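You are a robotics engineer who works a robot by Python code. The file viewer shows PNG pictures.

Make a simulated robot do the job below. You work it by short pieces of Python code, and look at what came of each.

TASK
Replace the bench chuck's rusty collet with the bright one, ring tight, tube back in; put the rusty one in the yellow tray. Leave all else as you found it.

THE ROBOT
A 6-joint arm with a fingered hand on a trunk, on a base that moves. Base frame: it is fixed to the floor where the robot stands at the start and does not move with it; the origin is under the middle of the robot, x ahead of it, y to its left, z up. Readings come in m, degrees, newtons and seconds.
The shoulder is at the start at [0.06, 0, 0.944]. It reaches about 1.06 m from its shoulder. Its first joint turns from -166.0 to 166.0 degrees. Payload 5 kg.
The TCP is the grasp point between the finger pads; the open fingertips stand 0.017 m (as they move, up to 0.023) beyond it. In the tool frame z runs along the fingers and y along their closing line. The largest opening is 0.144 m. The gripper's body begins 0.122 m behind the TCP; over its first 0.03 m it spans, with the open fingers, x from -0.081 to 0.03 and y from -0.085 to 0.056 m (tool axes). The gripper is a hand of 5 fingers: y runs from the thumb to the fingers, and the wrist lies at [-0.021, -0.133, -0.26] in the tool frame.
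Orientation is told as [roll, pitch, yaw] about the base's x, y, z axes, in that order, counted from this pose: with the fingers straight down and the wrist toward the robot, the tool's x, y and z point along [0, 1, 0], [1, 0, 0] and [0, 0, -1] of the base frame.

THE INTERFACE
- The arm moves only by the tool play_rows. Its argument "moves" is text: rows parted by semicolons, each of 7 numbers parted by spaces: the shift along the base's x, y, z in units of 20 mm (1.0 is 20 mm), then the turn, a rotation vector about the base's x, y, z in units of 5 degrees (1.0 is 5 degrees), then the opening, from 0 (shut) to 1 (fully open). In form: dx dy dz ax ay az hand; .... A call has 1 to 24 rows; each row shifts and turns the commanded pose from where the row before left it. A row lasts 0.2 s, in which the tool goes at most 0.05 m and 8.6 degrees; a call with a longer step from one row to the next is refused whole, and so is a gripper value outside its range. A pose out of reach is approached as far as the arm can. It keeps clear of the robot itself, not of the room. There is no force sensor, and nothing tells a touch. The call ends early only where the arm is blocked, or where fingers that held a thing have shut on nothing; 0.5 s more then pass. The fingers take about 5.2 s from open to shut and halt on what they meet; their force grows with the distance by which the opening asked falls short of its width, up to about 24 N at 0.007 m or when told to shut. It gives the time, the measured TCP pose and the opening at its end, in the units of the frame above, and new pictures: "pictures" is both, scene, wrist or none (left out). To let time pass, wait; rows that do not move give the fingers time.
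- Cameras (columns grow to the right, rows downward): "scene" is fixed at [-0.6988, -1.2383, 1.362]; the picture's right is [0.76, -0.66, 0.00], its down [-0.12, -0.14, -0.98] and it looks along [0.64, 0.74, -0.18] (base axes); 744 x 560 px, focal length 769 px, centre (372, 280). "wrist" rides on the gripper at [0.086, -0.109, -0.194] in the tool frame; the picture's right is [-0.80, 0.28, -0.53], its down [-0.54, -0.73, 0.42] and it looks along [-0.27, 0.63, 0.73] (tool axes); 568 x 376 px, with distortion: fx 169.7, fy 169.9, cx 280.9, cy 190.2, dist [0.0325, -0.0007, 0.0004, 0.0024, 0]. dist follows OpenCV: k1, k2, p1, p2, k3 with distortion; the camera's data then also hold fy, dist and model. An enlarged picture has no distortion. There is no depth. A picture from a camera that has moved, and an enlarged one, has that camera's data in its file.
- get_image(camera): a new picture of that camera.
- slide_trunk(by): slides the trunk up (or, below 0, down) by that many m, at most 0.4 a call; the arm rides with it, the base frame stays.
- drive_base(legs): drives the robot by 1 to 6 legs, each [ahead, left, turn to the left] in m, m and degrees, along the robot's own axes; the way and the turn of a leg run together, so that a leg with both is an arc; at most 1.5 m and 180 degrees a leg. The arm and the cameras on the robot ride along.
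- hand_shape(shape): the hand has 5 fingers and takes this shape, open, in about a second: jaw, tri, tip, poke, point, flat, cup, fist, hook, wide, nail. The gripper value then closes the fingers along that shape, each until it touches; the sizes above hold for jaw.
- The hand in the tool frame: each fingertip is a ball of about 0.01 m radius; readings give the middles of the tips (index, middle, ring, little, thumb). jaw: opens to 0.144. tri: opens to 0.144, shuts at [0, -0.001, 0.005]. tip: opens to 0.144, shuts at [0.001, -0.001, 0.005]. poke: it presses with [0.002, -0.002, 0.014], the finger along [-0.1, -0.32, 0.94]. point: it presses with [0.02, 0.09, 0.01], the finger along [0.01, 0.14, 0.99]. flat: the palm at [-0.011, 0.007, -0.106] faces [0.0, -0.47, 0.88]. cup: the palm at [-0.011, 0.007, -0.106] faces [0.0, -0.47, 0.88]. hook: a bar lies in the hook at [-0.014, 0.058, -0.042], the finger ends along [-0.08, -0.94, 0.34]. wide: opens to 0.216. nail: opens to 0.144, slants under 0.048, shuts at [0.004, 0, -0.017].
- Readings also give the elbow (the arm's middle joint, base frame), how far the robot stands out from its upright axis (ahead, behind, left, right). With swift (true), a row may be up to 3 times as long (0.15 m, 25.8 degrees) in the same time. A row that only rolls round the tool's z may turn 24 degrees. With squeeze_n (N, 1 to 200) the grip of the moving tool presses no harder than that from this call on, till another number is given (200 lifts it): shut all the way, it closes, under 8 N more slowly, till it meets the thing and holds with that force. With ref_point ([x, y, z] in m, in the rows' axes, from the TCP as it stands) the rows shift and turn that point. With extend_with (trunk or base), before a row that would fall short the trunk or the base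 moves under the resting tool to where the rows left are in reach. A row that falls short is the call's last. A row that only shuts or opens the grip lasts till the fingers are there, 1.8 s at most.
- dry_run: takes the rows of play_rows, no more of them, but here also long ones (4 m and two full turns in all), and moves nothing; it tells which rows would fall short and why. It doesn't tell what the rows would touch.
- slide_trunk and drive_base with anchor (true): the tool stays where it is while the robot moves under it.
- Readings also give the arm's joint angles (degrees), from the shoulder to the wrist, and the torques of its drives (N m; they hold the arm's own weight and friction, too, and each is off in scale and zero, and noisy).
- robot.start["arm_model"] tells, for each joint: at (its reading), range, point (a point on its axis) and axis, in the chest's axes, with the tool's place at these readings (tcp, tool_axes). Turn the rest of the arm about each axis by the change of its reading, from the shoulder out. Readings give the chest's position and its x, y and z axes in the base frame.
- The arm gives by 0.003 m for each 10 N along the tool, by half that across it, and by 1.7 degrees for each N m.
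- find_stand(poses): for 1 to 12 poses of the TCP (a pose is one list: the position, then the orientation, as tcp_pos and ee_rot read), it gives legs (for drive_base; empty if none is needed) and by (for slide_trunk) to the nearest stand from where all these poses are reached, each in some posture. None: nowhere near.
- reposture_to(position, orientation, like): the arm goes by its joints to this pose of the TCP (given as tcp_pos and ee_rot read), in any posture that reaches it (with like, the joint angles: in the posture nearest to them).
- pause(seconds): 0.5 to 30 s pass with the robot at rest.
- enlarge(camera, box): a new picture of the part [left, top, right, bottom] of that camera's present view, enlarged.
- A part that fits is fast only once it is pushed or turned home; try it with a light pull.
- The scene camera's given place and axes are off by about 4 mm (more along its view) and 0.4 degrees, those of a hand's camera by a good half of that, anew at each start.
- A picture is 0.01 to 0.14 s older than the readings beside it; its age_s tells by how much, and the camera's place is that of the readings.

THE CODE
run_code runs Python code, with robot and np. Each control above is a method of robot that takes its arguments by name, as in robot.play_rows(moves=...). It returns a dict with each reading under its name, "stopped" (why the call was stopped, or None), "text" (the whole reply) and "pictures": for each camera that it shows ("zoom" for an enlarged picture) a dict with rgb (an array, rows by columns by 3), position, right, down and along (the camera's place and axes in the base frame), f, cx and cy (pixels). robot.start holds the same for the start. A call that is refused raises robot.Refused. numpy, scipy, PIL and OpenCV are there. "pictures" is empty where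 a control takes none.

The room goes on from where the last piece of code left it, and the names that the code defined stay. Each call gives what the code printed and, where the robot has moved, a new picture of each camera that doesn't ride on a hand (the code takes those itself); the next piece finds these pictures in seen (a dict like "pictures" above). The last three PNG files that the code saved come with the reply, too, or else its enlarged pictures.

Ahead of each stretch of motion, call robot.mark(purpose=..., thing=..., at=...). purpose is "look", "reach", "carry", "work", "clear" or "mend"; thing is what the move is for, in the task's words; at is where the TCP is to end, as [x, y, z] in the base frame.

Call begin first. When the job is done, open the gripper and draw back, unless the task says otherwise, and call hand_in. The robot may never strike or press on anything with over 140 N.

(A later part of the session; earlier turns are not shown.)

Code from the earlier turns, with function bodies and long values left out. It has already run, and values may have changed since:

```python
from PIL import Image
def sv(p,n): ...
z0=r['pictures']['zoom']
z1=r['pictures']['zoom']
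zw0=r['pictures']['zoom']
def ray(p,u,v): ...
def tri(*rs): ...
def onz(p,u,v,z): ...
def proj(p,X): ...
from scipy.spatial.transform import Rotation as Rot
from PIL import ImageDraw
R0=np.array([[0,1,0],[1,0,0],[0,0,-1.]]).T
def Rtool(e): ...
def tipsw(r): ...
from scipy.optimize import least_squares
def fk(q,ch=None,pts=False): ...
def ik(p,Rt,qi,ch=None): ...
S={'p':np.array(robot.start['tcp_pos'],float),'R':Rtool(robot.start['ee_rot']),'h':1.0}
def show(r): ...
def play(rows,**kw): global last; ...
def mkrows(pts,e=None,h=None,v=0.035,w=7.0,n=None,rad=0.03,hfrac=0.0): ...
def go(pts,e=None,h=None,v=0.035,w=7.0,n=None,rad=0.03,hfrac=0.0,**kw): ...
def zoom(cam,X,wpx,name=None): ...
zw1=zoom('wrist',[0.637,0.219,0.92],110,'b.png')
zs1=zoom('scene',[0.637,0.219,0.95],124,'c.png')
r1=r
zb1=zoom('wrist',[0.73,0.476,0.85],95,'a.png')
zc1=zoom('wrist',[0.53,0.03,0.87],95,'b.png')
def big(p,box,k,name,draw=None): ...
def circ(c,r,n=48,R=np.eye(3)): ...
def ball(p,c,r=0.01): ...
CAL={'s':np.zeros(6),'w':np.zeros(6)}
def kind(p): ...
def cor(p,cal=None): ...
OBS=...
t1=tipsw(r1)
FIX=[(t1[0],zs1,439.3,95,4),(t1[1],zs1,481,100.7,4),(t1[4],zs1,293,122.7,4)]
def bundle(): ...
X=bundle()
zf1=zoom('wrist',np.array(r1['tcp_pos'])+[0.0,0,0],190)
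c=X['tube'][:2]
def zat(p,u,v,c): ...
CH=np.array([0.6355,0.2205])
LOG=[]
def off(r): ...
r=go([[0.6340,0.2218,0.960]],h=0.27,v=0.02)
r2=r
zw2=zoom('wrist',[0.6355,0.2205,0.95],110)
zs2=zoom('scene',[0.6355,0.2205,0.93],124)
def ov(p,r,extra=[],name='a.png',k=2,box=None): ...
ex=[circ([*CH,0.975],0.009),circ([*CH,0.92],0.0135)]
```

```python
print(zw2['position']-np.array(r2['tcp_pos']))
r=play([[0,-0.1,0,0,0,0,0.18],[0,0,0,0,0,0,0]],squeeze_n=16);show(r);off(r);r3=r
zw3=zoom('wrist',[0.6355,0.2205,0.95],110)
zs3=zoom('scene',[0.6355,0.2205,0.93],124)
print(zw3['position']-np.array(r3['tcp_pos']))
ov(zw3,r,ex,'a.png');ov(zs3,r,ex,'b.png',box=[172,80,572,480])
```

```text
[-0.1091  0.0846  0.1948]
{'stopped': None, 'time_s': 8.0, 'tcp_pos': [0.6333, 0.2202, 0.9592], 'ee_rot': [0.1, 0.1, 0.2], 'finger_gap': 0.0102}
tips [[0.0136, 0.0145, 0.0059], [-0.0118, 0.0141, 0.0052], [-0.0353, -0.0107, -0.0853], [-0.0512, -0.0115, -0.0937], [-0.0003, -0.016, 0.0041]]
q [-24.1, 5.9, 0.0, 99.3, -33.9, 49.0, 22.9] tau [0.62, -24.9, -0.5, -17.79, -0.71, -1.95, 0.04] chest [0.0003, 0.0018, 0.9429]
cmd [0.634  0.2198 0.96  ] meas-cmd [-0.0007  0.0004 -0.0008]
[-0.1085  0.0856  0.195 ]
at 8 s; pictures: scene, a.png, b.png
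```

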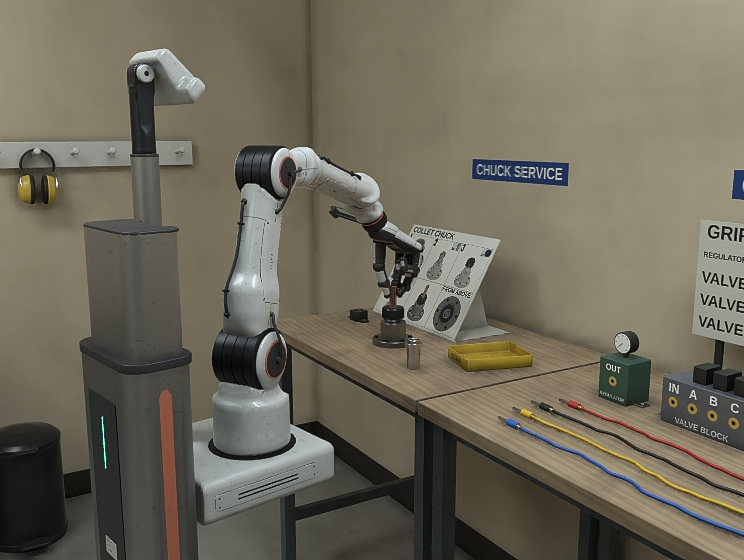

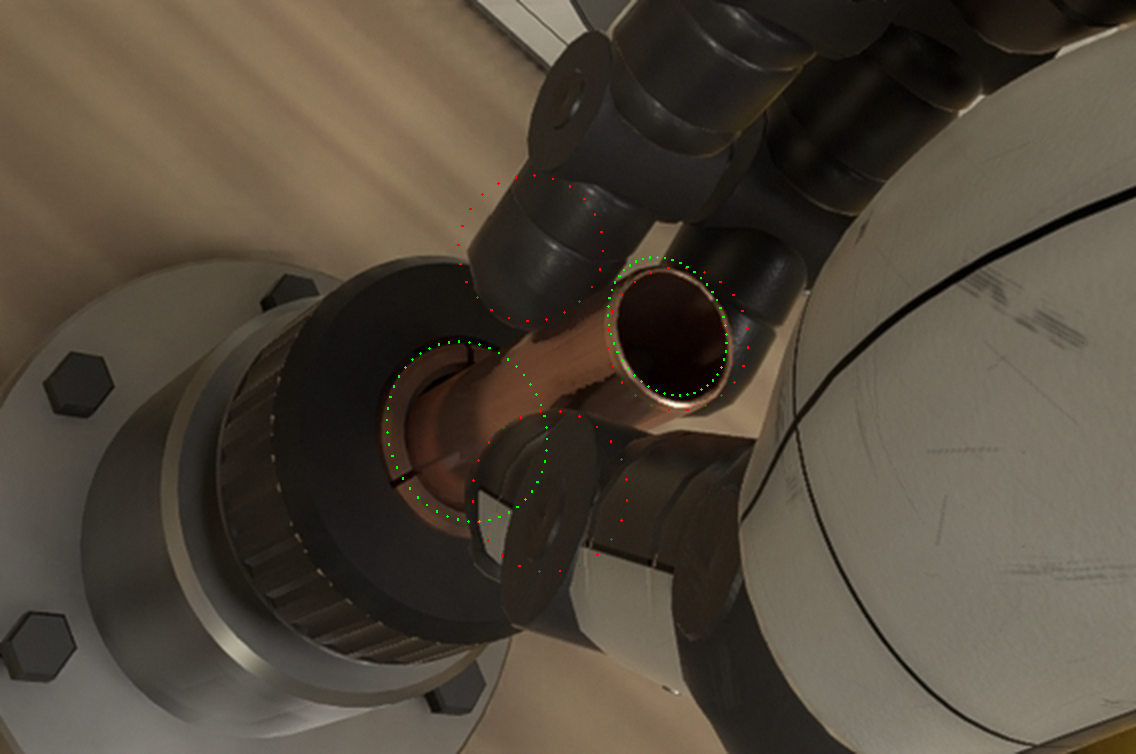

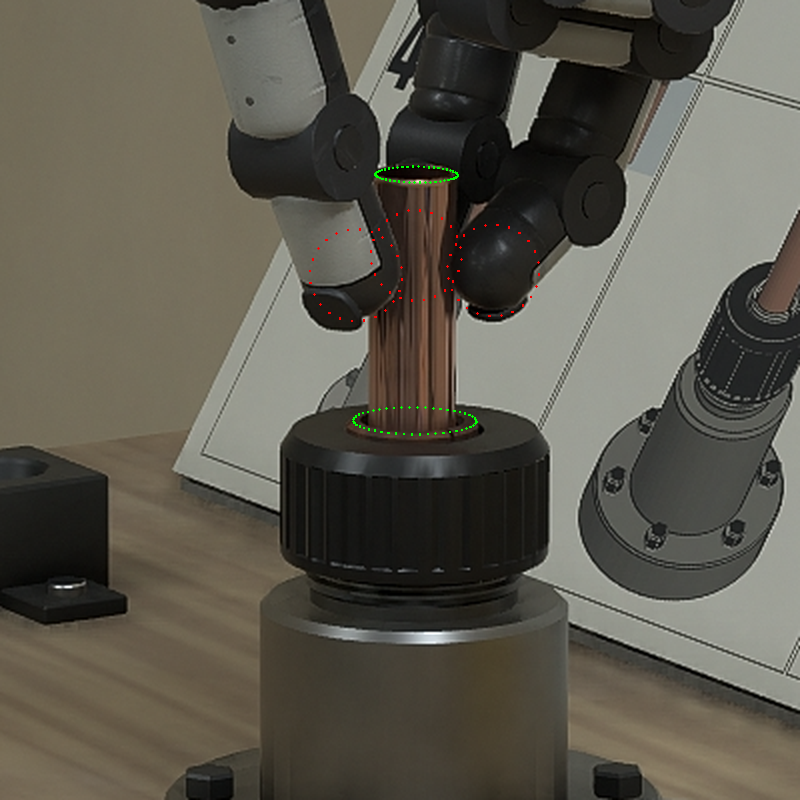

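```python
robot.mark(purpose='carry',thing='tube',at=[0.731,0.477,0.92])
def look(X=None,ws=110,ex=[],Xw=None,k=1):
    X=S['p']+[0,0,-0.03] if X is None else X
    zw=zoom('wrist',X if Xw is None else Xw,ws);zs=zoom('scene',X,124)
    big(cor(zw),[0,0,568,376],2,'a.png',[(e,'lime') for e in ex]);big(cor(zs),[122,0,622,560],2,'b.png',[(e,'lime') for e in ex])
    return zw,zs
r=go([S['p']+[0,0,0.03]],v=0.01);off(r);r4=r
zw4,zs4=look([*CH,0.94])
```

```text
{'stopped': None, 'time_s': 9.4, 'tcp_pos': [0.6339, 0.219, 0.9902], 'ee_rot': [0.2, 0.0, 0.2], 'finger_gap': 0.0088}
tips [[0.0136, 0.0145, 0.0059], [-0.0126, 0.0138, 0.0054], [-0.0354, -0.0066, -0.0934], [-0.0539, -0.0076, -0.0999], [0.0004, -0.0148, 0.0038]]
q [-24.0, 5.3, 0.0, 95.9, -33.7, 53.4, 19.5] tau [0.76, -24.39, -0.68, -17.98, -0.86, -1.92, 0.02] chest [0.0002, 0.0018, 0.9429]
cmd [0.634  0.2198 0.99  ] meas-cmd [-0.0001 -0.0008  0.0002]
at 9 s; pictures: scene, a.png, b.png
```

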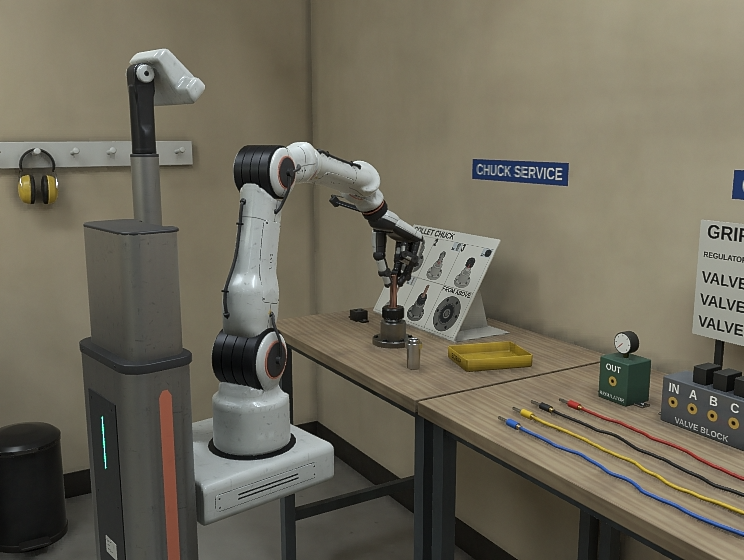

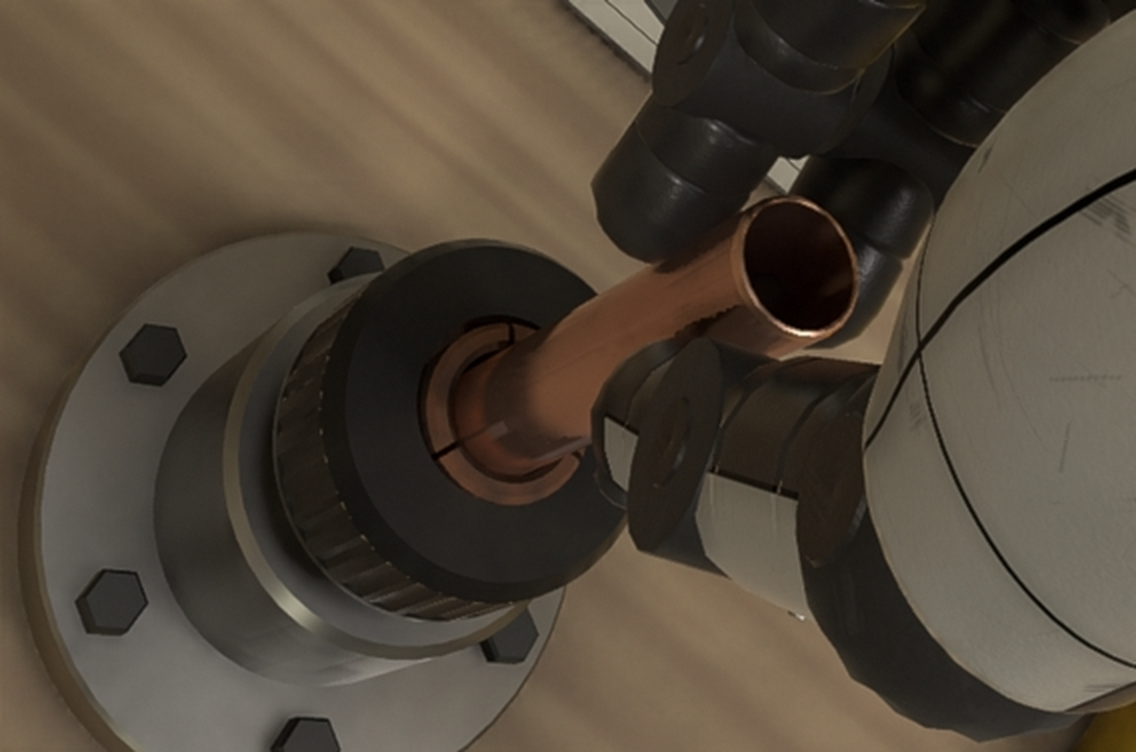

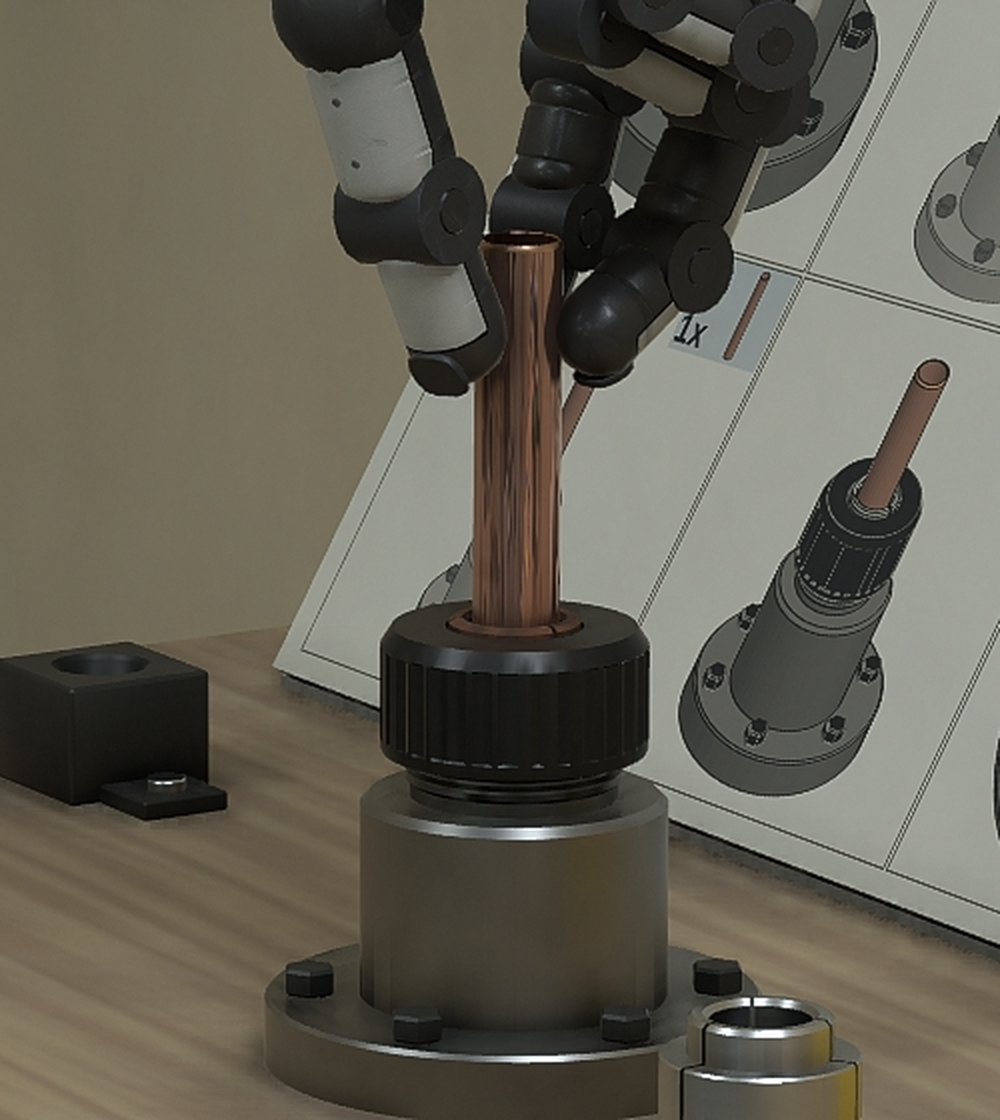

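```python
r=go([[0.634,0.2198,1.055]],v=0.02);off(r);r5=r
zw5,zs5=look([*CH,0.98],ws=130)
```

```text
{'stopped': None, 'time_s': 11.0, 'tcp_pos': [0.6337, 0.2195, 1.056], 'ee_rot': [0.1, 0.1, 0.2], 'finger_gap': 0.0088}
tips [[0.0136, 0.0145, 0.0059], [-0.0126, 0.0138, 0.0054], [-0.0354, -0.0066, -0.0934], [-0.0539, -0.0076, -0.0999], [0.0004, -0.0148, 0.0038]]
q [-24.1, 5.1, 0.0, 87.0, -34.6, 63.9, 12.6] tau [1.41, -23.6, -0.78, -17.9, -0.69, -2.1, 0.04] chest [0.0002, 0.0018, 0.9429]
cmd [0.634  0.2198 1.055 ] meas-cmd [-0.0003 -0.0003  0.001 ]
at 11 s; pictures: scene, a.png, b.png
```

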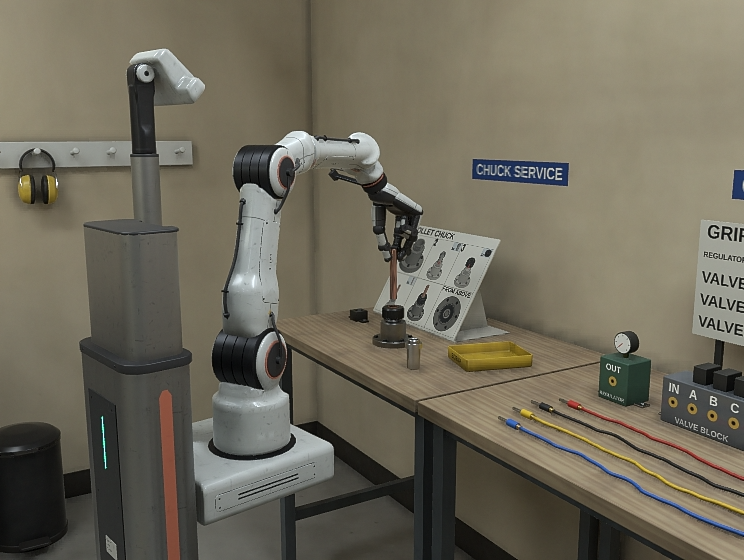

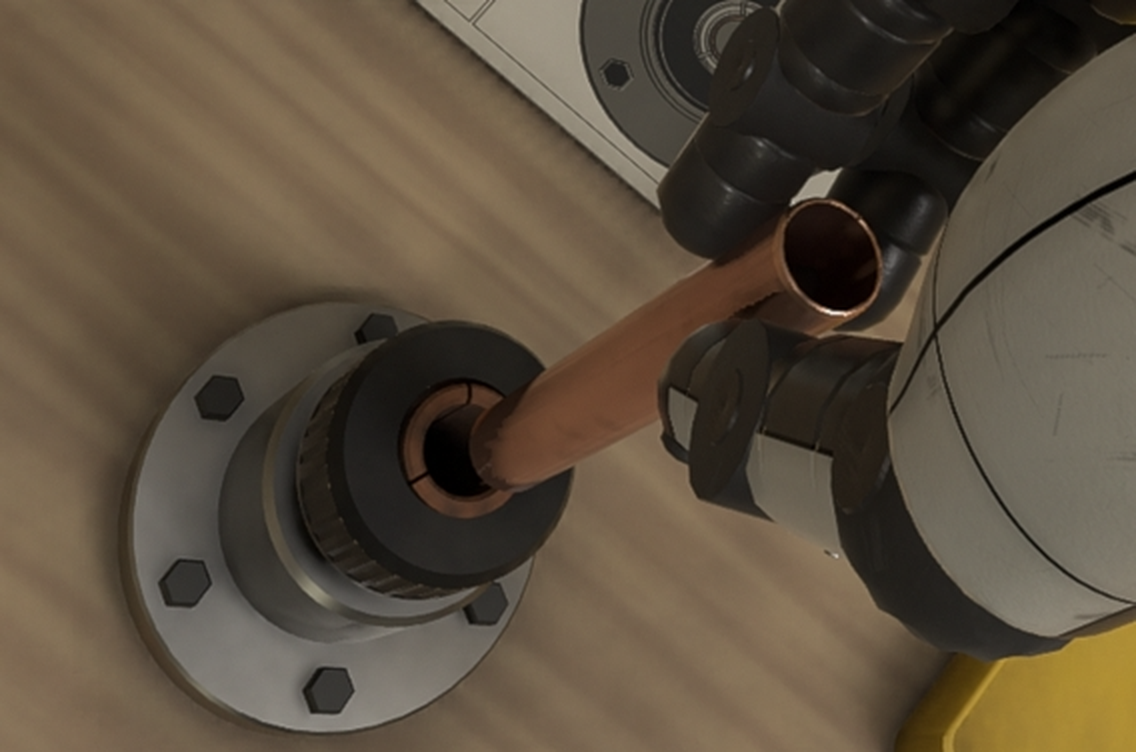

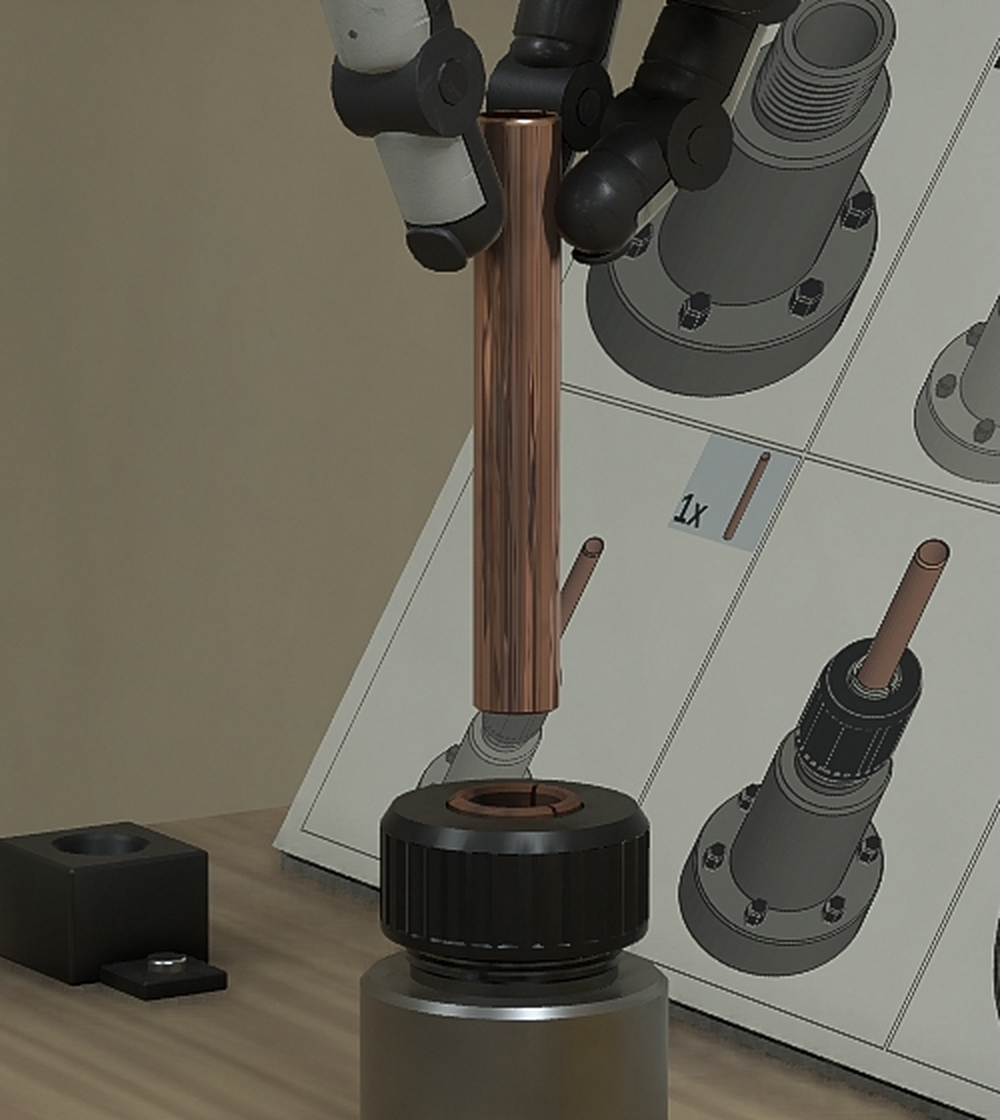

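```python
def px_s(u,v): return 122+(u+0.5)/2-0.5,(v+0.5)/2-0.5
def px_w(u,v): return (u+0.5)/2-0.5,(v+0.5)/2-0.5
print('bottom',zat(zs5,*px_s(515.5,705),CH),'top',zat(zs5,*px_s(519,116),CH))
HO=np.array([0.732,0.4772])
r=go([[0.665,0.30,1.058],[0.7305,0.4767,1.02],[0.7305,0.4767,0.975]],v=0.035,rad=0.06);off(r);r6=r
ex=[circ([*HO,0.851],0.012),circ([*HO,0.860],0.009)]
zw6,zs6=look([*HO,0.90],ws=110,ex=ex)
```

```text
bottom [0.6355 0.2205 0.9406] top [0.6354 0.2206 1.0708]
{'stopped': None, 'time_s': 13.7, 'tcp_pos': [0.7279, 0.4675, 1.0131], 'ee_rot': [0.1, 0.0, 0.2], 'finger_gap': 0.0094}
tips [[0.0134, 0.0128, 0.0063], [-0.0126, 0.0138, 0.0054], [-0.0354, -0.0066, -0.0934], [-0.0539, -0.0076, -0.0999], [0.0004, -0.0148, 0.0038]]
q [-39.7, 60.2, 0.0, 7.9, -52.8, 98.7, 6.6] tau [1.2, -40.94, -0.43, -15.45, -1.15, -2.21, 0.08] chest [0.0022, 0.0028, 0.9447]
cmd [0.7305 0.4767 0.975 ] meas-cmd [-0.0026 -0.0092  0.0381]
at 14 s; pictures: scene, a.png, b.png
```

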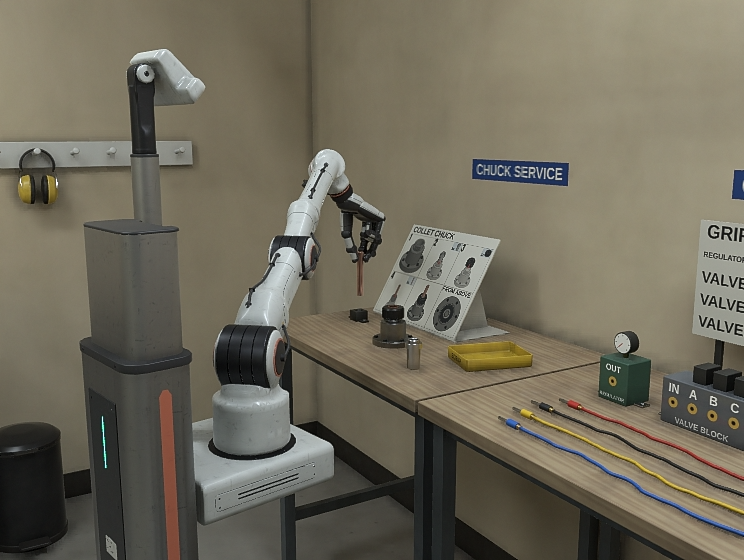

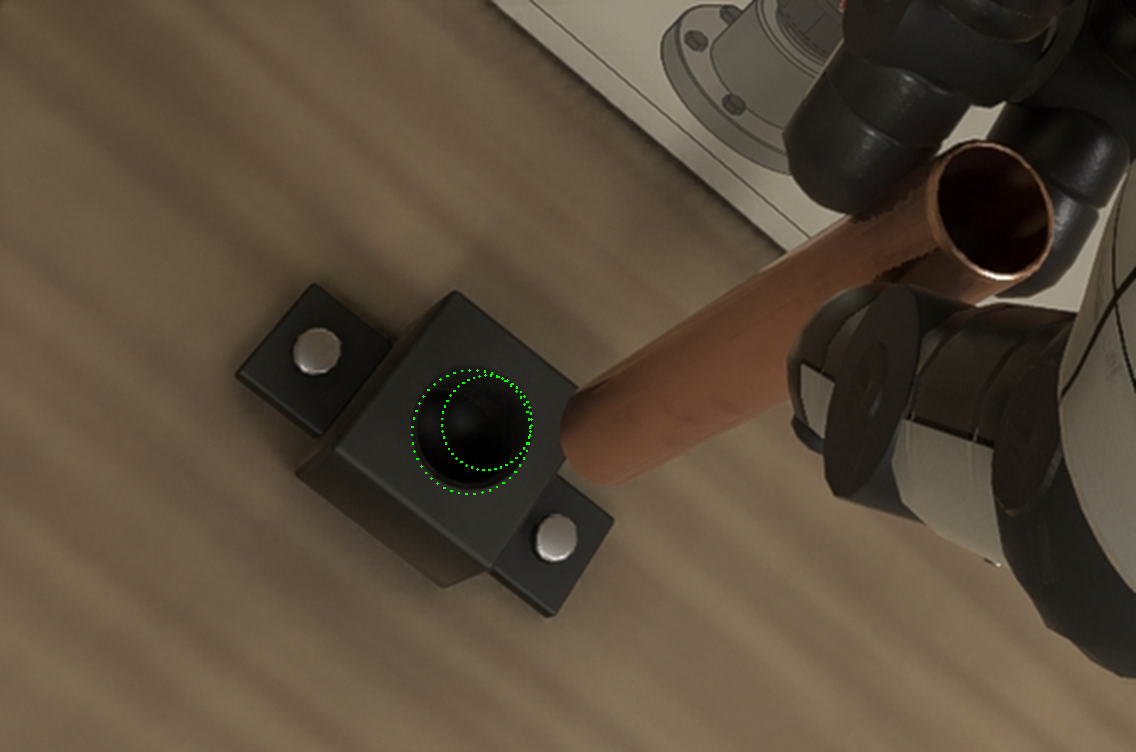

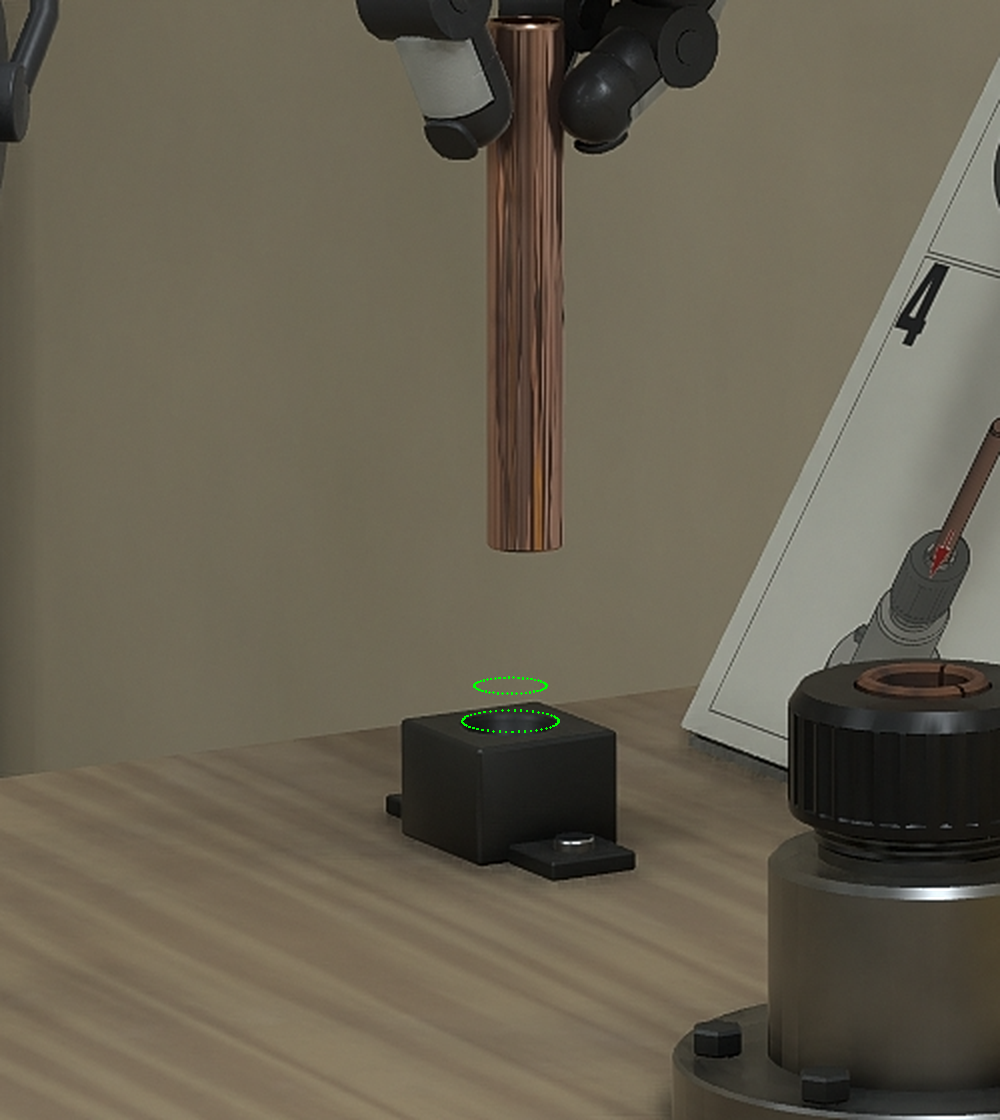

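```python
print(r6['text'])
for y in (0,15,30):
    for z in (1.0,0.985,0.975,0.94):
        q,e=ik(np.array([0.7305,0.4767,z]),Rtool([0,0,y]),[-40,49,0,40,-47,75,25],np.array(r6['chest position']));print(y,z,q.round(0),round(e,4))
def dry(rows):
    return robot.dry_run(moves=';'.join(' '.join('%.4f'%v for v in r) for r in rows))['text']
S['p']=np.array(r6['tcp_pos'],float)
print(dry(mkrows([[0.7305,0.4767,0.977]],e=[0,0,15],v=0.012)))
```

```text
time_s: 13.7
tcp_pos: [0.7279, 0.4675, 1.0131]
ee_rot: [0.1, 0.0, 0.2]
finger_gap: 0.0094
shape: tri
fingertips: [[0.0134, 0.0128, 0.0063], [-0.0126, 0.0138, 0.0054], [-0.0354, -0.0066, -0.0934], [-0.0539, -0.0076, -0.0999], [0.0004, -0.0148, 0.0038]]
joint angles: [-39.7, 60.2, 0.0, 7.9, -52.8, 98.7, 6.6]
joint torques: [1.2, -40.94, -0.43, -15.45, -1.15, -2.21, 0.08]
elbow: [0.3114, 0.2053, 1.0879]
out of reach, approached as far as the arm can: row 9 (row 9: the arm is stretched; short by 0.008 m and 0.0 degrees)
joints allow a turn about the tool's z of: [0.0, 0.0]
trunk travel left (down, up): [-0.353, 0.237]
robot x, y, heading: [0.0004, -0.0, 0.1]
stands out: [0.8, 0.319, 0.571, 0.319]
chest position: [0.0022, 0.0028, 0.9447]
chest axes: [[1.0, 0.0, -0.0015], [0.0, 1.0, -0.0019], [0.0015, 0.0019, 1.0]]
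0 1.0 [-40.  60.   0.  12. -52.  95.  10.] 0.0005
0 0.985 [-40.  53.   0.  25. -49.  87.  16.] 0.0
0 0.975 [-40.  52.   0.  30. -49.  84.  18.] 0.0
0 0.94 [-40.  49.   0.  39. -47.  76.  25.] 0.0
15 1.0 [-38.  48.   0.  32. -37.  78.   3.] 0.0
15 0.985 [-38.  47.   0.  36. -36.  74.   5.] 0.0
15 0.975 [-38.  46.   0.  39. -35.  72.   6.] 0.0
15 0.94 [-38.  45.   0.  46. -34.  65.  10.] 0.0
30 1.0 [-35.  47.   0.  34. -24.  73. -15.] 0.0
30 0.985 [-35.  46.   0.  38. -22.  69. -14.] 0.0
30 0.975 [-35.  45.   0.  41. -22.  67. -13.] 0.0
30 0.94 [-35.  44.   0.  48. -20.  60. -10.] 0.0
every row is in reach
fingertips at the last pose, as now bent (base frame): [[0.737, 0.491, 0.97], [0.745, 0.466, 0.971], [0.732, 0.438, 1.069], [0.734, 0.421, 1.076], [0.713, 0.471, 0.972]]
at 14 s; pictures: scene
```

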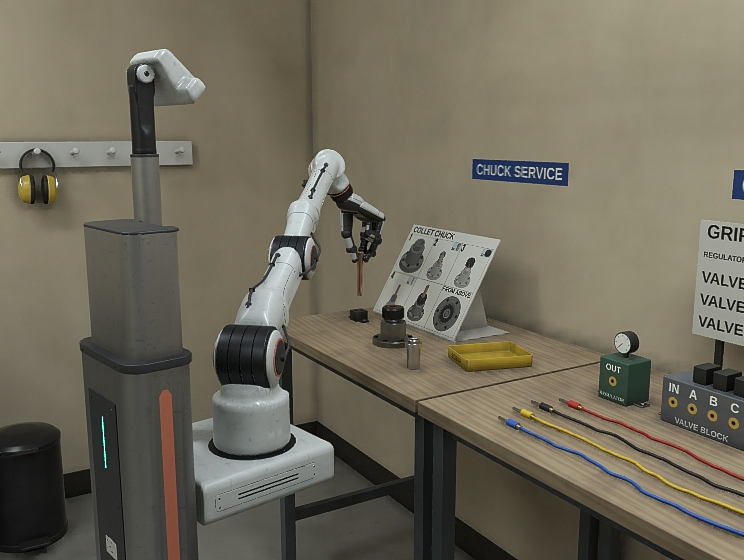

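```python
_play=play
def play(rows,**kw):
    t=dry(rows)
    assert t.startswith('every row is in reach'),t
    r=_play(rows,**kw)
    for l in r['text'].split('\n'):
        if not any(l.startswith(k) for k in ('time_s','tcp_pos','ee_rot','finger','shape','joint angles','joint torques','elbow','trunk','robot x','stands','chest')): print('!!',l)
    return r
r=go([[0.7308,0.4765,0.976]],e=[0,0,15],v=0.012);off(r);r7=r
zw7,zs7=look([*HO,0.90],ws=110,ex=ex)
```

```text
!! joints allow a turn about the tool's z of: [20.0, -40.0]
{'stopped': None, 'time_s': 15.3, 'tcp_pos': [0.7279, 0.4735, 0.9758], 'ee_rot': [0.2, -0.1, 14.9], 'finger_gap': 0.0094}
tips [[0.0134, 0.0128, 0.0063], [-0.0126, 0.0138, 0.0054], [-0.0354, -0.0066, -0.0934], [-0.0539, -0.0076, -0.0999], [0.0004, -0.0148, 0.0038]]
q [-37.4, 45.2, 0.0, 40.2, -34.8, 70.9, 6.5] tau [0.88, -39.48, -0.54, -17.16, -0.64, -2.16, 0.15] chest [0.0022, 0.0028, 0.9451]
cmd [0.7308 0.4765 0.976 ] meas-cmd [-0.0029 -0.003  -0.0002]
at 15 s; pictures: scene, a.png, b.png
```

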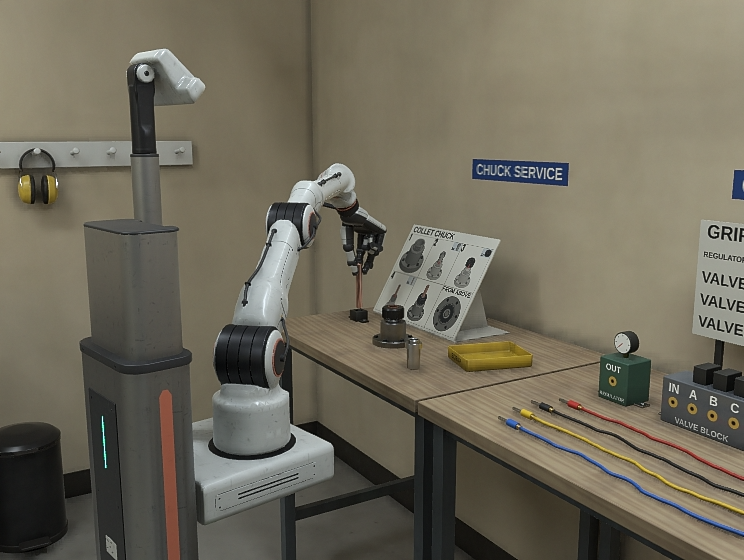

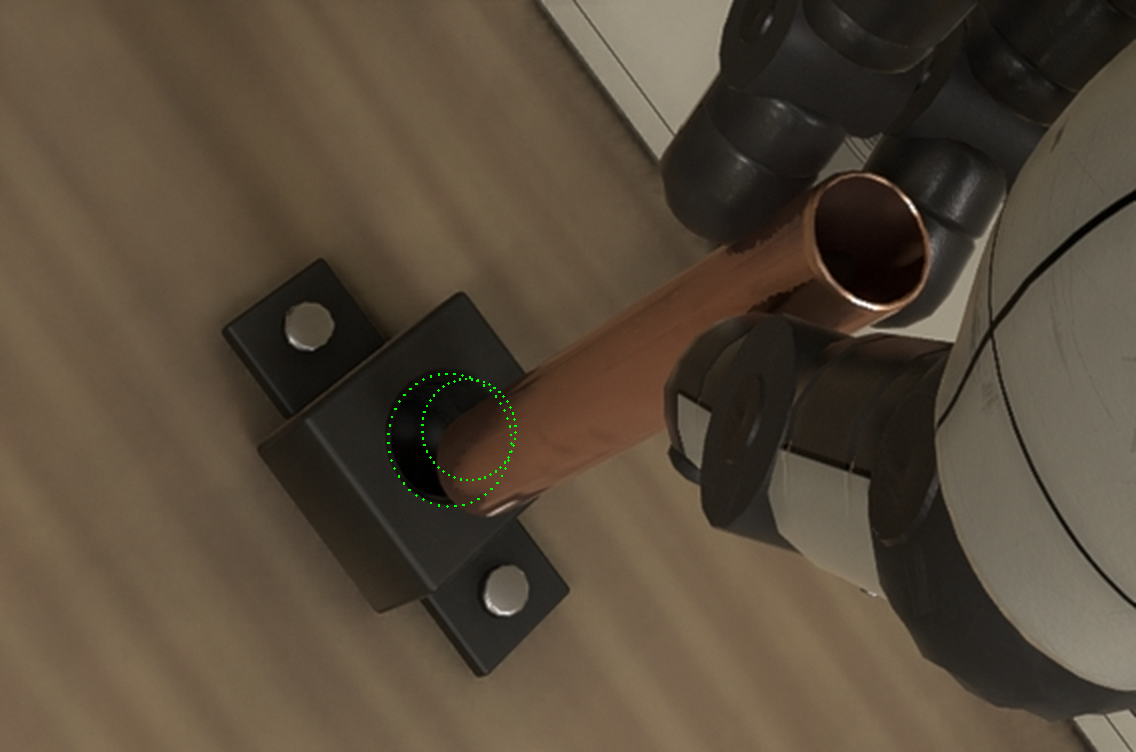

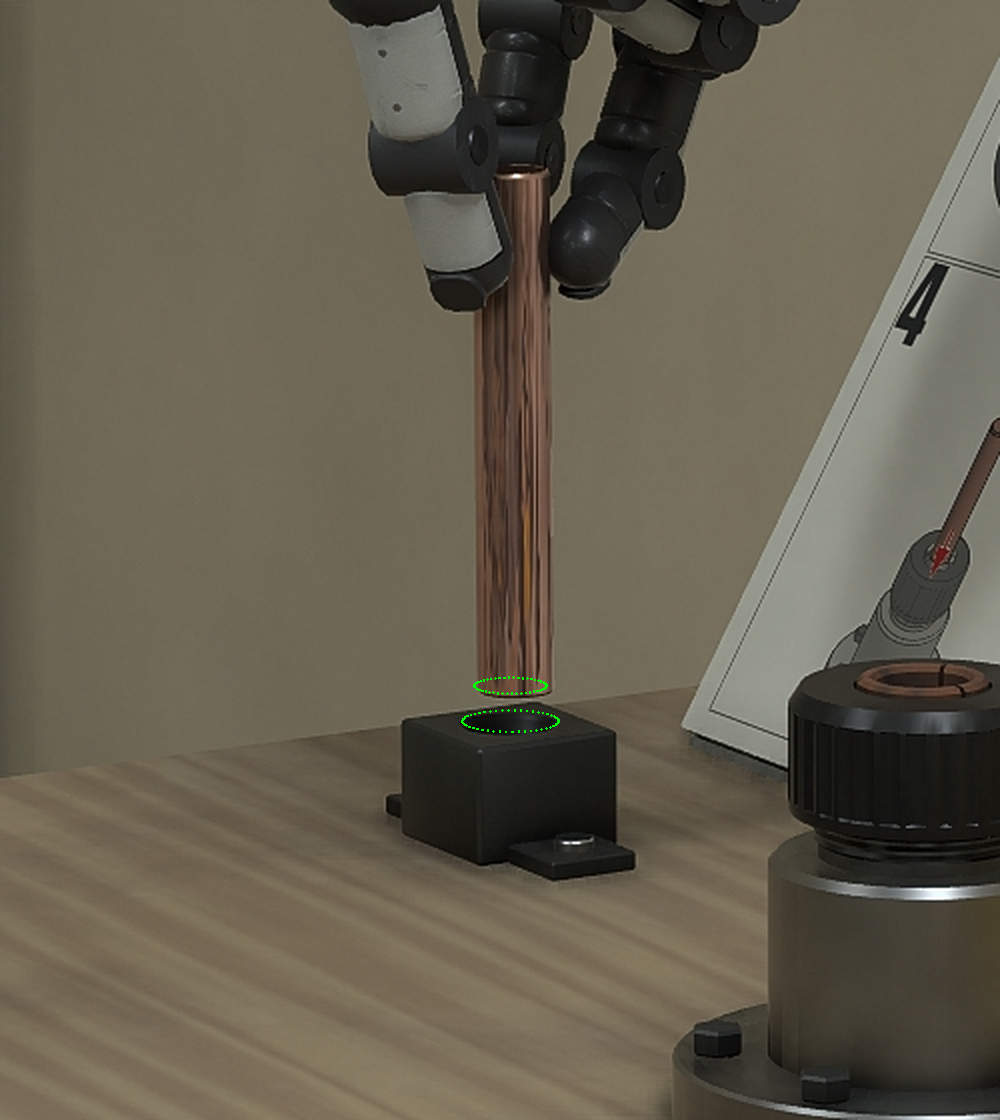

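```python
def T(zw,a,zs,b):
    return tri(ray(cor(zw),*px_w(*a)),ray(cor(zs),*px_s(*b)))
b=T(zw7,(486,465),zs7,(514,691));t=T(zw7,(868,241),zs7,(513,170));h=T(zw7,(448,441),zs7,(510,721))
print(b,t,h,h[0]-b[0],t[0]-b[0],sep='\n')
print('at chuck',T(zw5,(510,447),zs5,(515.5,705)),T(zw5,(829,257),zs5,(519,116)),T(zw5,(466,450),zs5,(515,798)),sep='\n')
```

```text
(array([0.7286, 0.471 , 0.8604]), [0.0004861765904193692, 0.0004861765904193664])
(array([0.7307, 0.4745, 0.99  ]), [4.6342140714662664e-05, 4.6342140714627766e-05])
(array([0.7316, 0.4772, 0.851 ]), [0.0002763811337587384, 0.00027638113375858377])
[ 0.003   0.0062 -0.0094]
[0.002  0.0034 0.1296]
at chuck
(array([0.6323, 0.2162, 0.942 ]), [0.0005477858472092222, 0.0005477858472094147])
(array([0.635 , 0.2198, 1.0711]), [0.0003492024079853952, 0.00034920240798542193])
(array([0.6347, 0.2189, 0.9203]), [0.00042139843400379424, 0.00042139843400342697])
at 15 s; pictures: none, as the robot has not moved
```

```python
def eul(R): return Rot.from_matrix(R@R0.T).as_euler('xyz',degrees=True)
def turned(rv): return eul(Rot.from_rotvec(np.radians(rv)).as_matrix()@S['R'])
rows=[[0.03,0.08,-0.05,0.14,-0.085,0,0],[0.03,0.08,-0.1,0.14,-0.085,0,0],[0,0,-0.15,0,0,0,0],[0,0,-0.2,0,0,0,0],[0,0,-0.25,0,0,0,0],[0,0,-0.3,0,0,0,0],[0,0,-0.3,0,0,0,0],[0,0,-0.2,0,0,0,0],[0,0,-0.1,0,0,0,0]]
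r=play(rows);show(r);off(r);r8=r
zw8,zs8=look([*HO,0.90],ws=110,ex=[circ([*HO,0.957],0.009)])
```

```text
!! joints allow a turn about the tool's z of: [30.0, -50.0]
{'stopped': None, 'time_s': 17.4, 'tcp_pos': [0.7292, 0.4777, 0.9432], 'ee_rot': [1.4, -1.4, 14.8], 'finger_gap': 0.0094}
tips [[0.0134, 0.0128, 0.0063], [-0.0126, 0.0138, 0.0054], [-0.0354, -0.0066, -0.0934], [-0.0539, -0.0076, -0.0999], [-0.0004, -0.0165, 0.0041]]
q [-37.4, 42.5, 0.0, 49.9, -32.5, 60.8, 12.7] tau [1.06, -39.27, -0.65, -17.78, -0.56, -2.29, 0.11] chest [0.0022, 0.0028, 0.9451]
cmd [0.732  0.4797 0.943 ] meas-cmd [-0.0028 -0.002   0.0002]
at 17 s; pictures: scene, a.png, b.png
```

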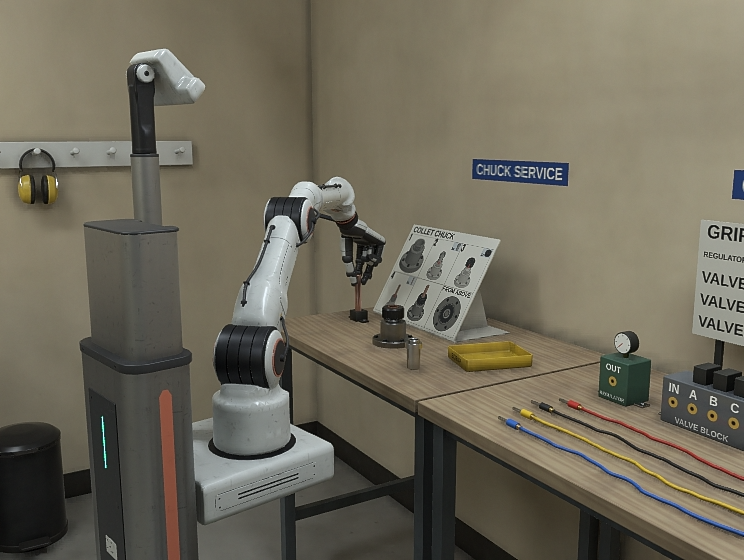

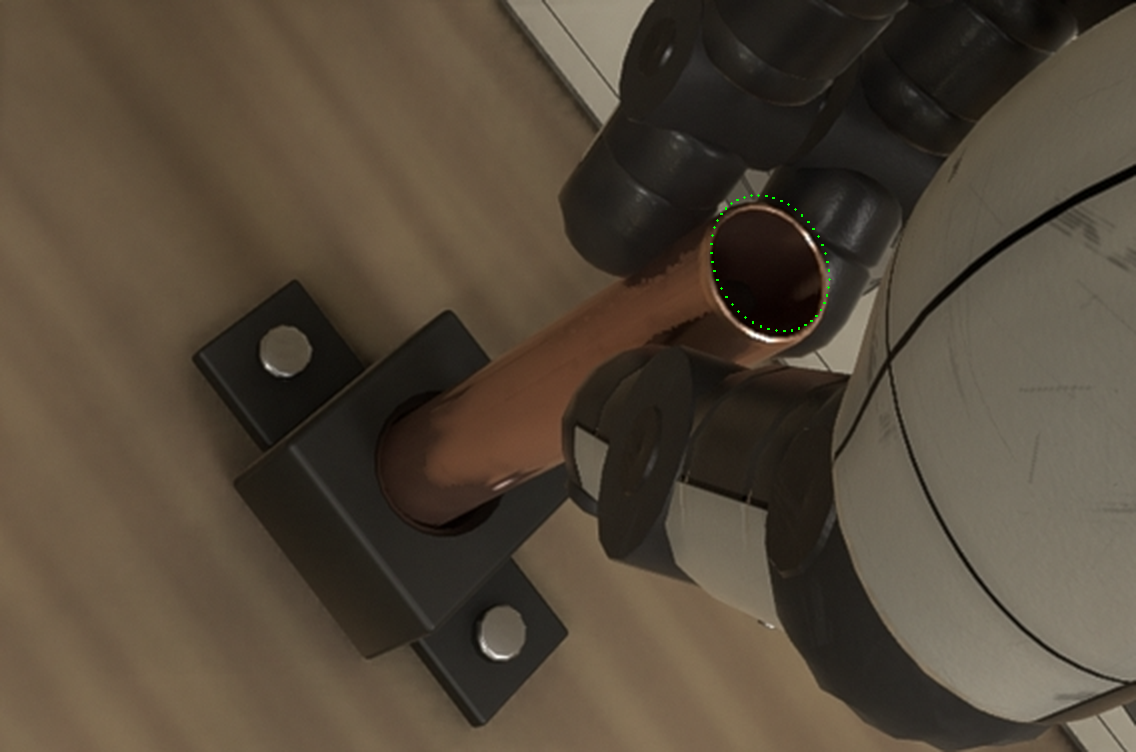

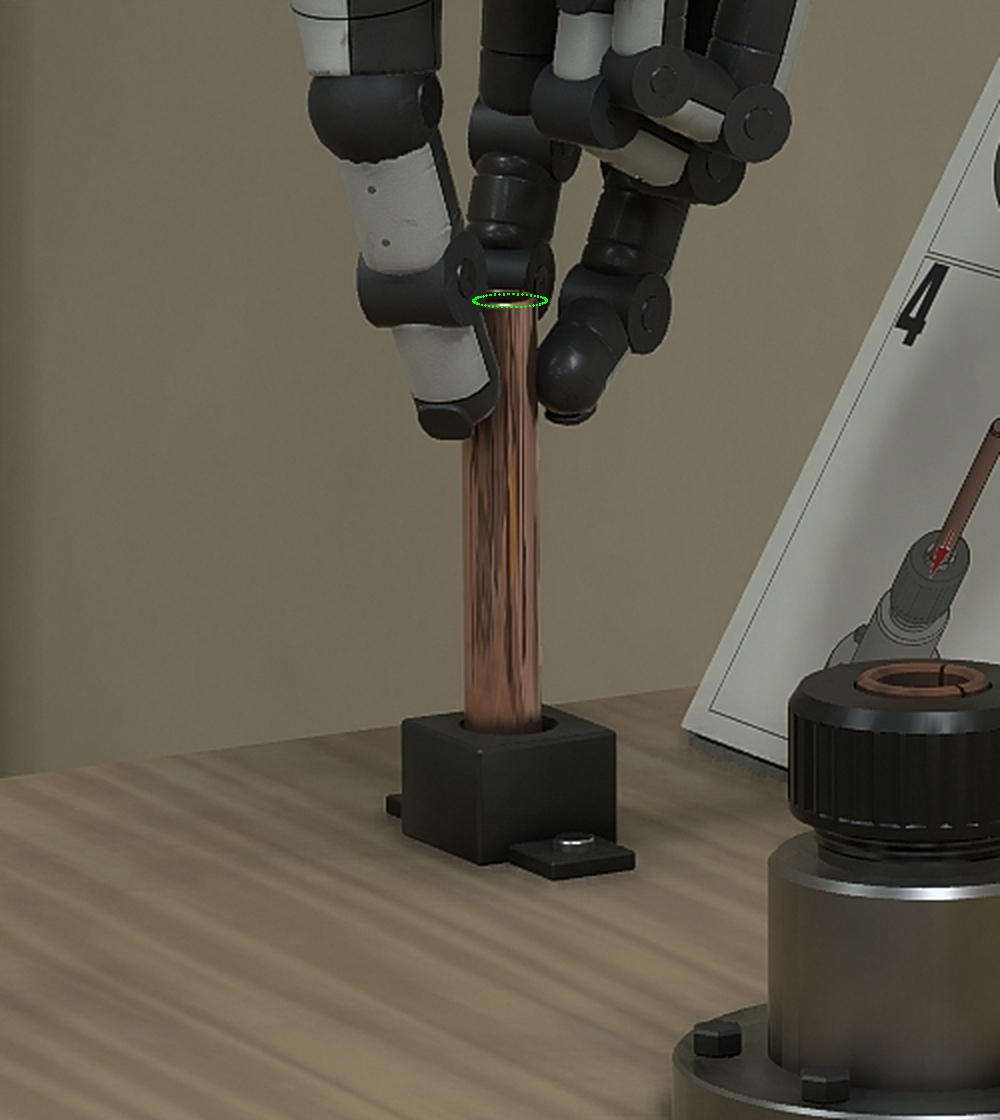

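```python
S['p']=S['p']+[-0.0027,-0.0023,-0.0003]
r=play([[0.04,-0.03,-0.1,0,0,0,0],[0.03,-0.02,-0.08,0,0,0,0]])
TUBEPOSE=(S['p'].copy(),eul(S['R']))
robot.mark(purpose='clear',thing='tube',at=[0.725,0.465,0.99])
rows=[[0,0,0,0,0,0,0.27]];S['h']=0.27
r=play(rows);show(r)
zw9,zs9=look([*HO,0.90],ws=110,ex=[circ([*HO,0.954],0.009)])
```

```text
!! joints allow a turn about the tool's z of: [30.0, -50.0]
!! joints allow a turn about the tool's z of: [30.0, -50.0]
{'stopped': None, 'time_s': 19.7, 'tcp_pos': [0.7311, 0.477, 0.9388], 'ee_rot': [1.5, -1.4, 14.9], 'finger_gap': 0.0401}
tips [[0.0116, 0.0288, 0.0059], [-0.0123, 0.0303, 0.0047], [-0.0364, -0.0097, -0.0792], [-0.0522, -0.0115, -0.0899], [-0.0004, -0.0313, 0.0044]]
q [-37.2, 42.8, 0.0, 50.0, -32.3, 60.3, 12.7] tau [0.67, -38.31, -0.52, -17.15, -0.72, -2.06, 0.1] chest [0.0021, 0.0027, 0.9451]
at 20 s; pictures: scene, a.png, b.png
```

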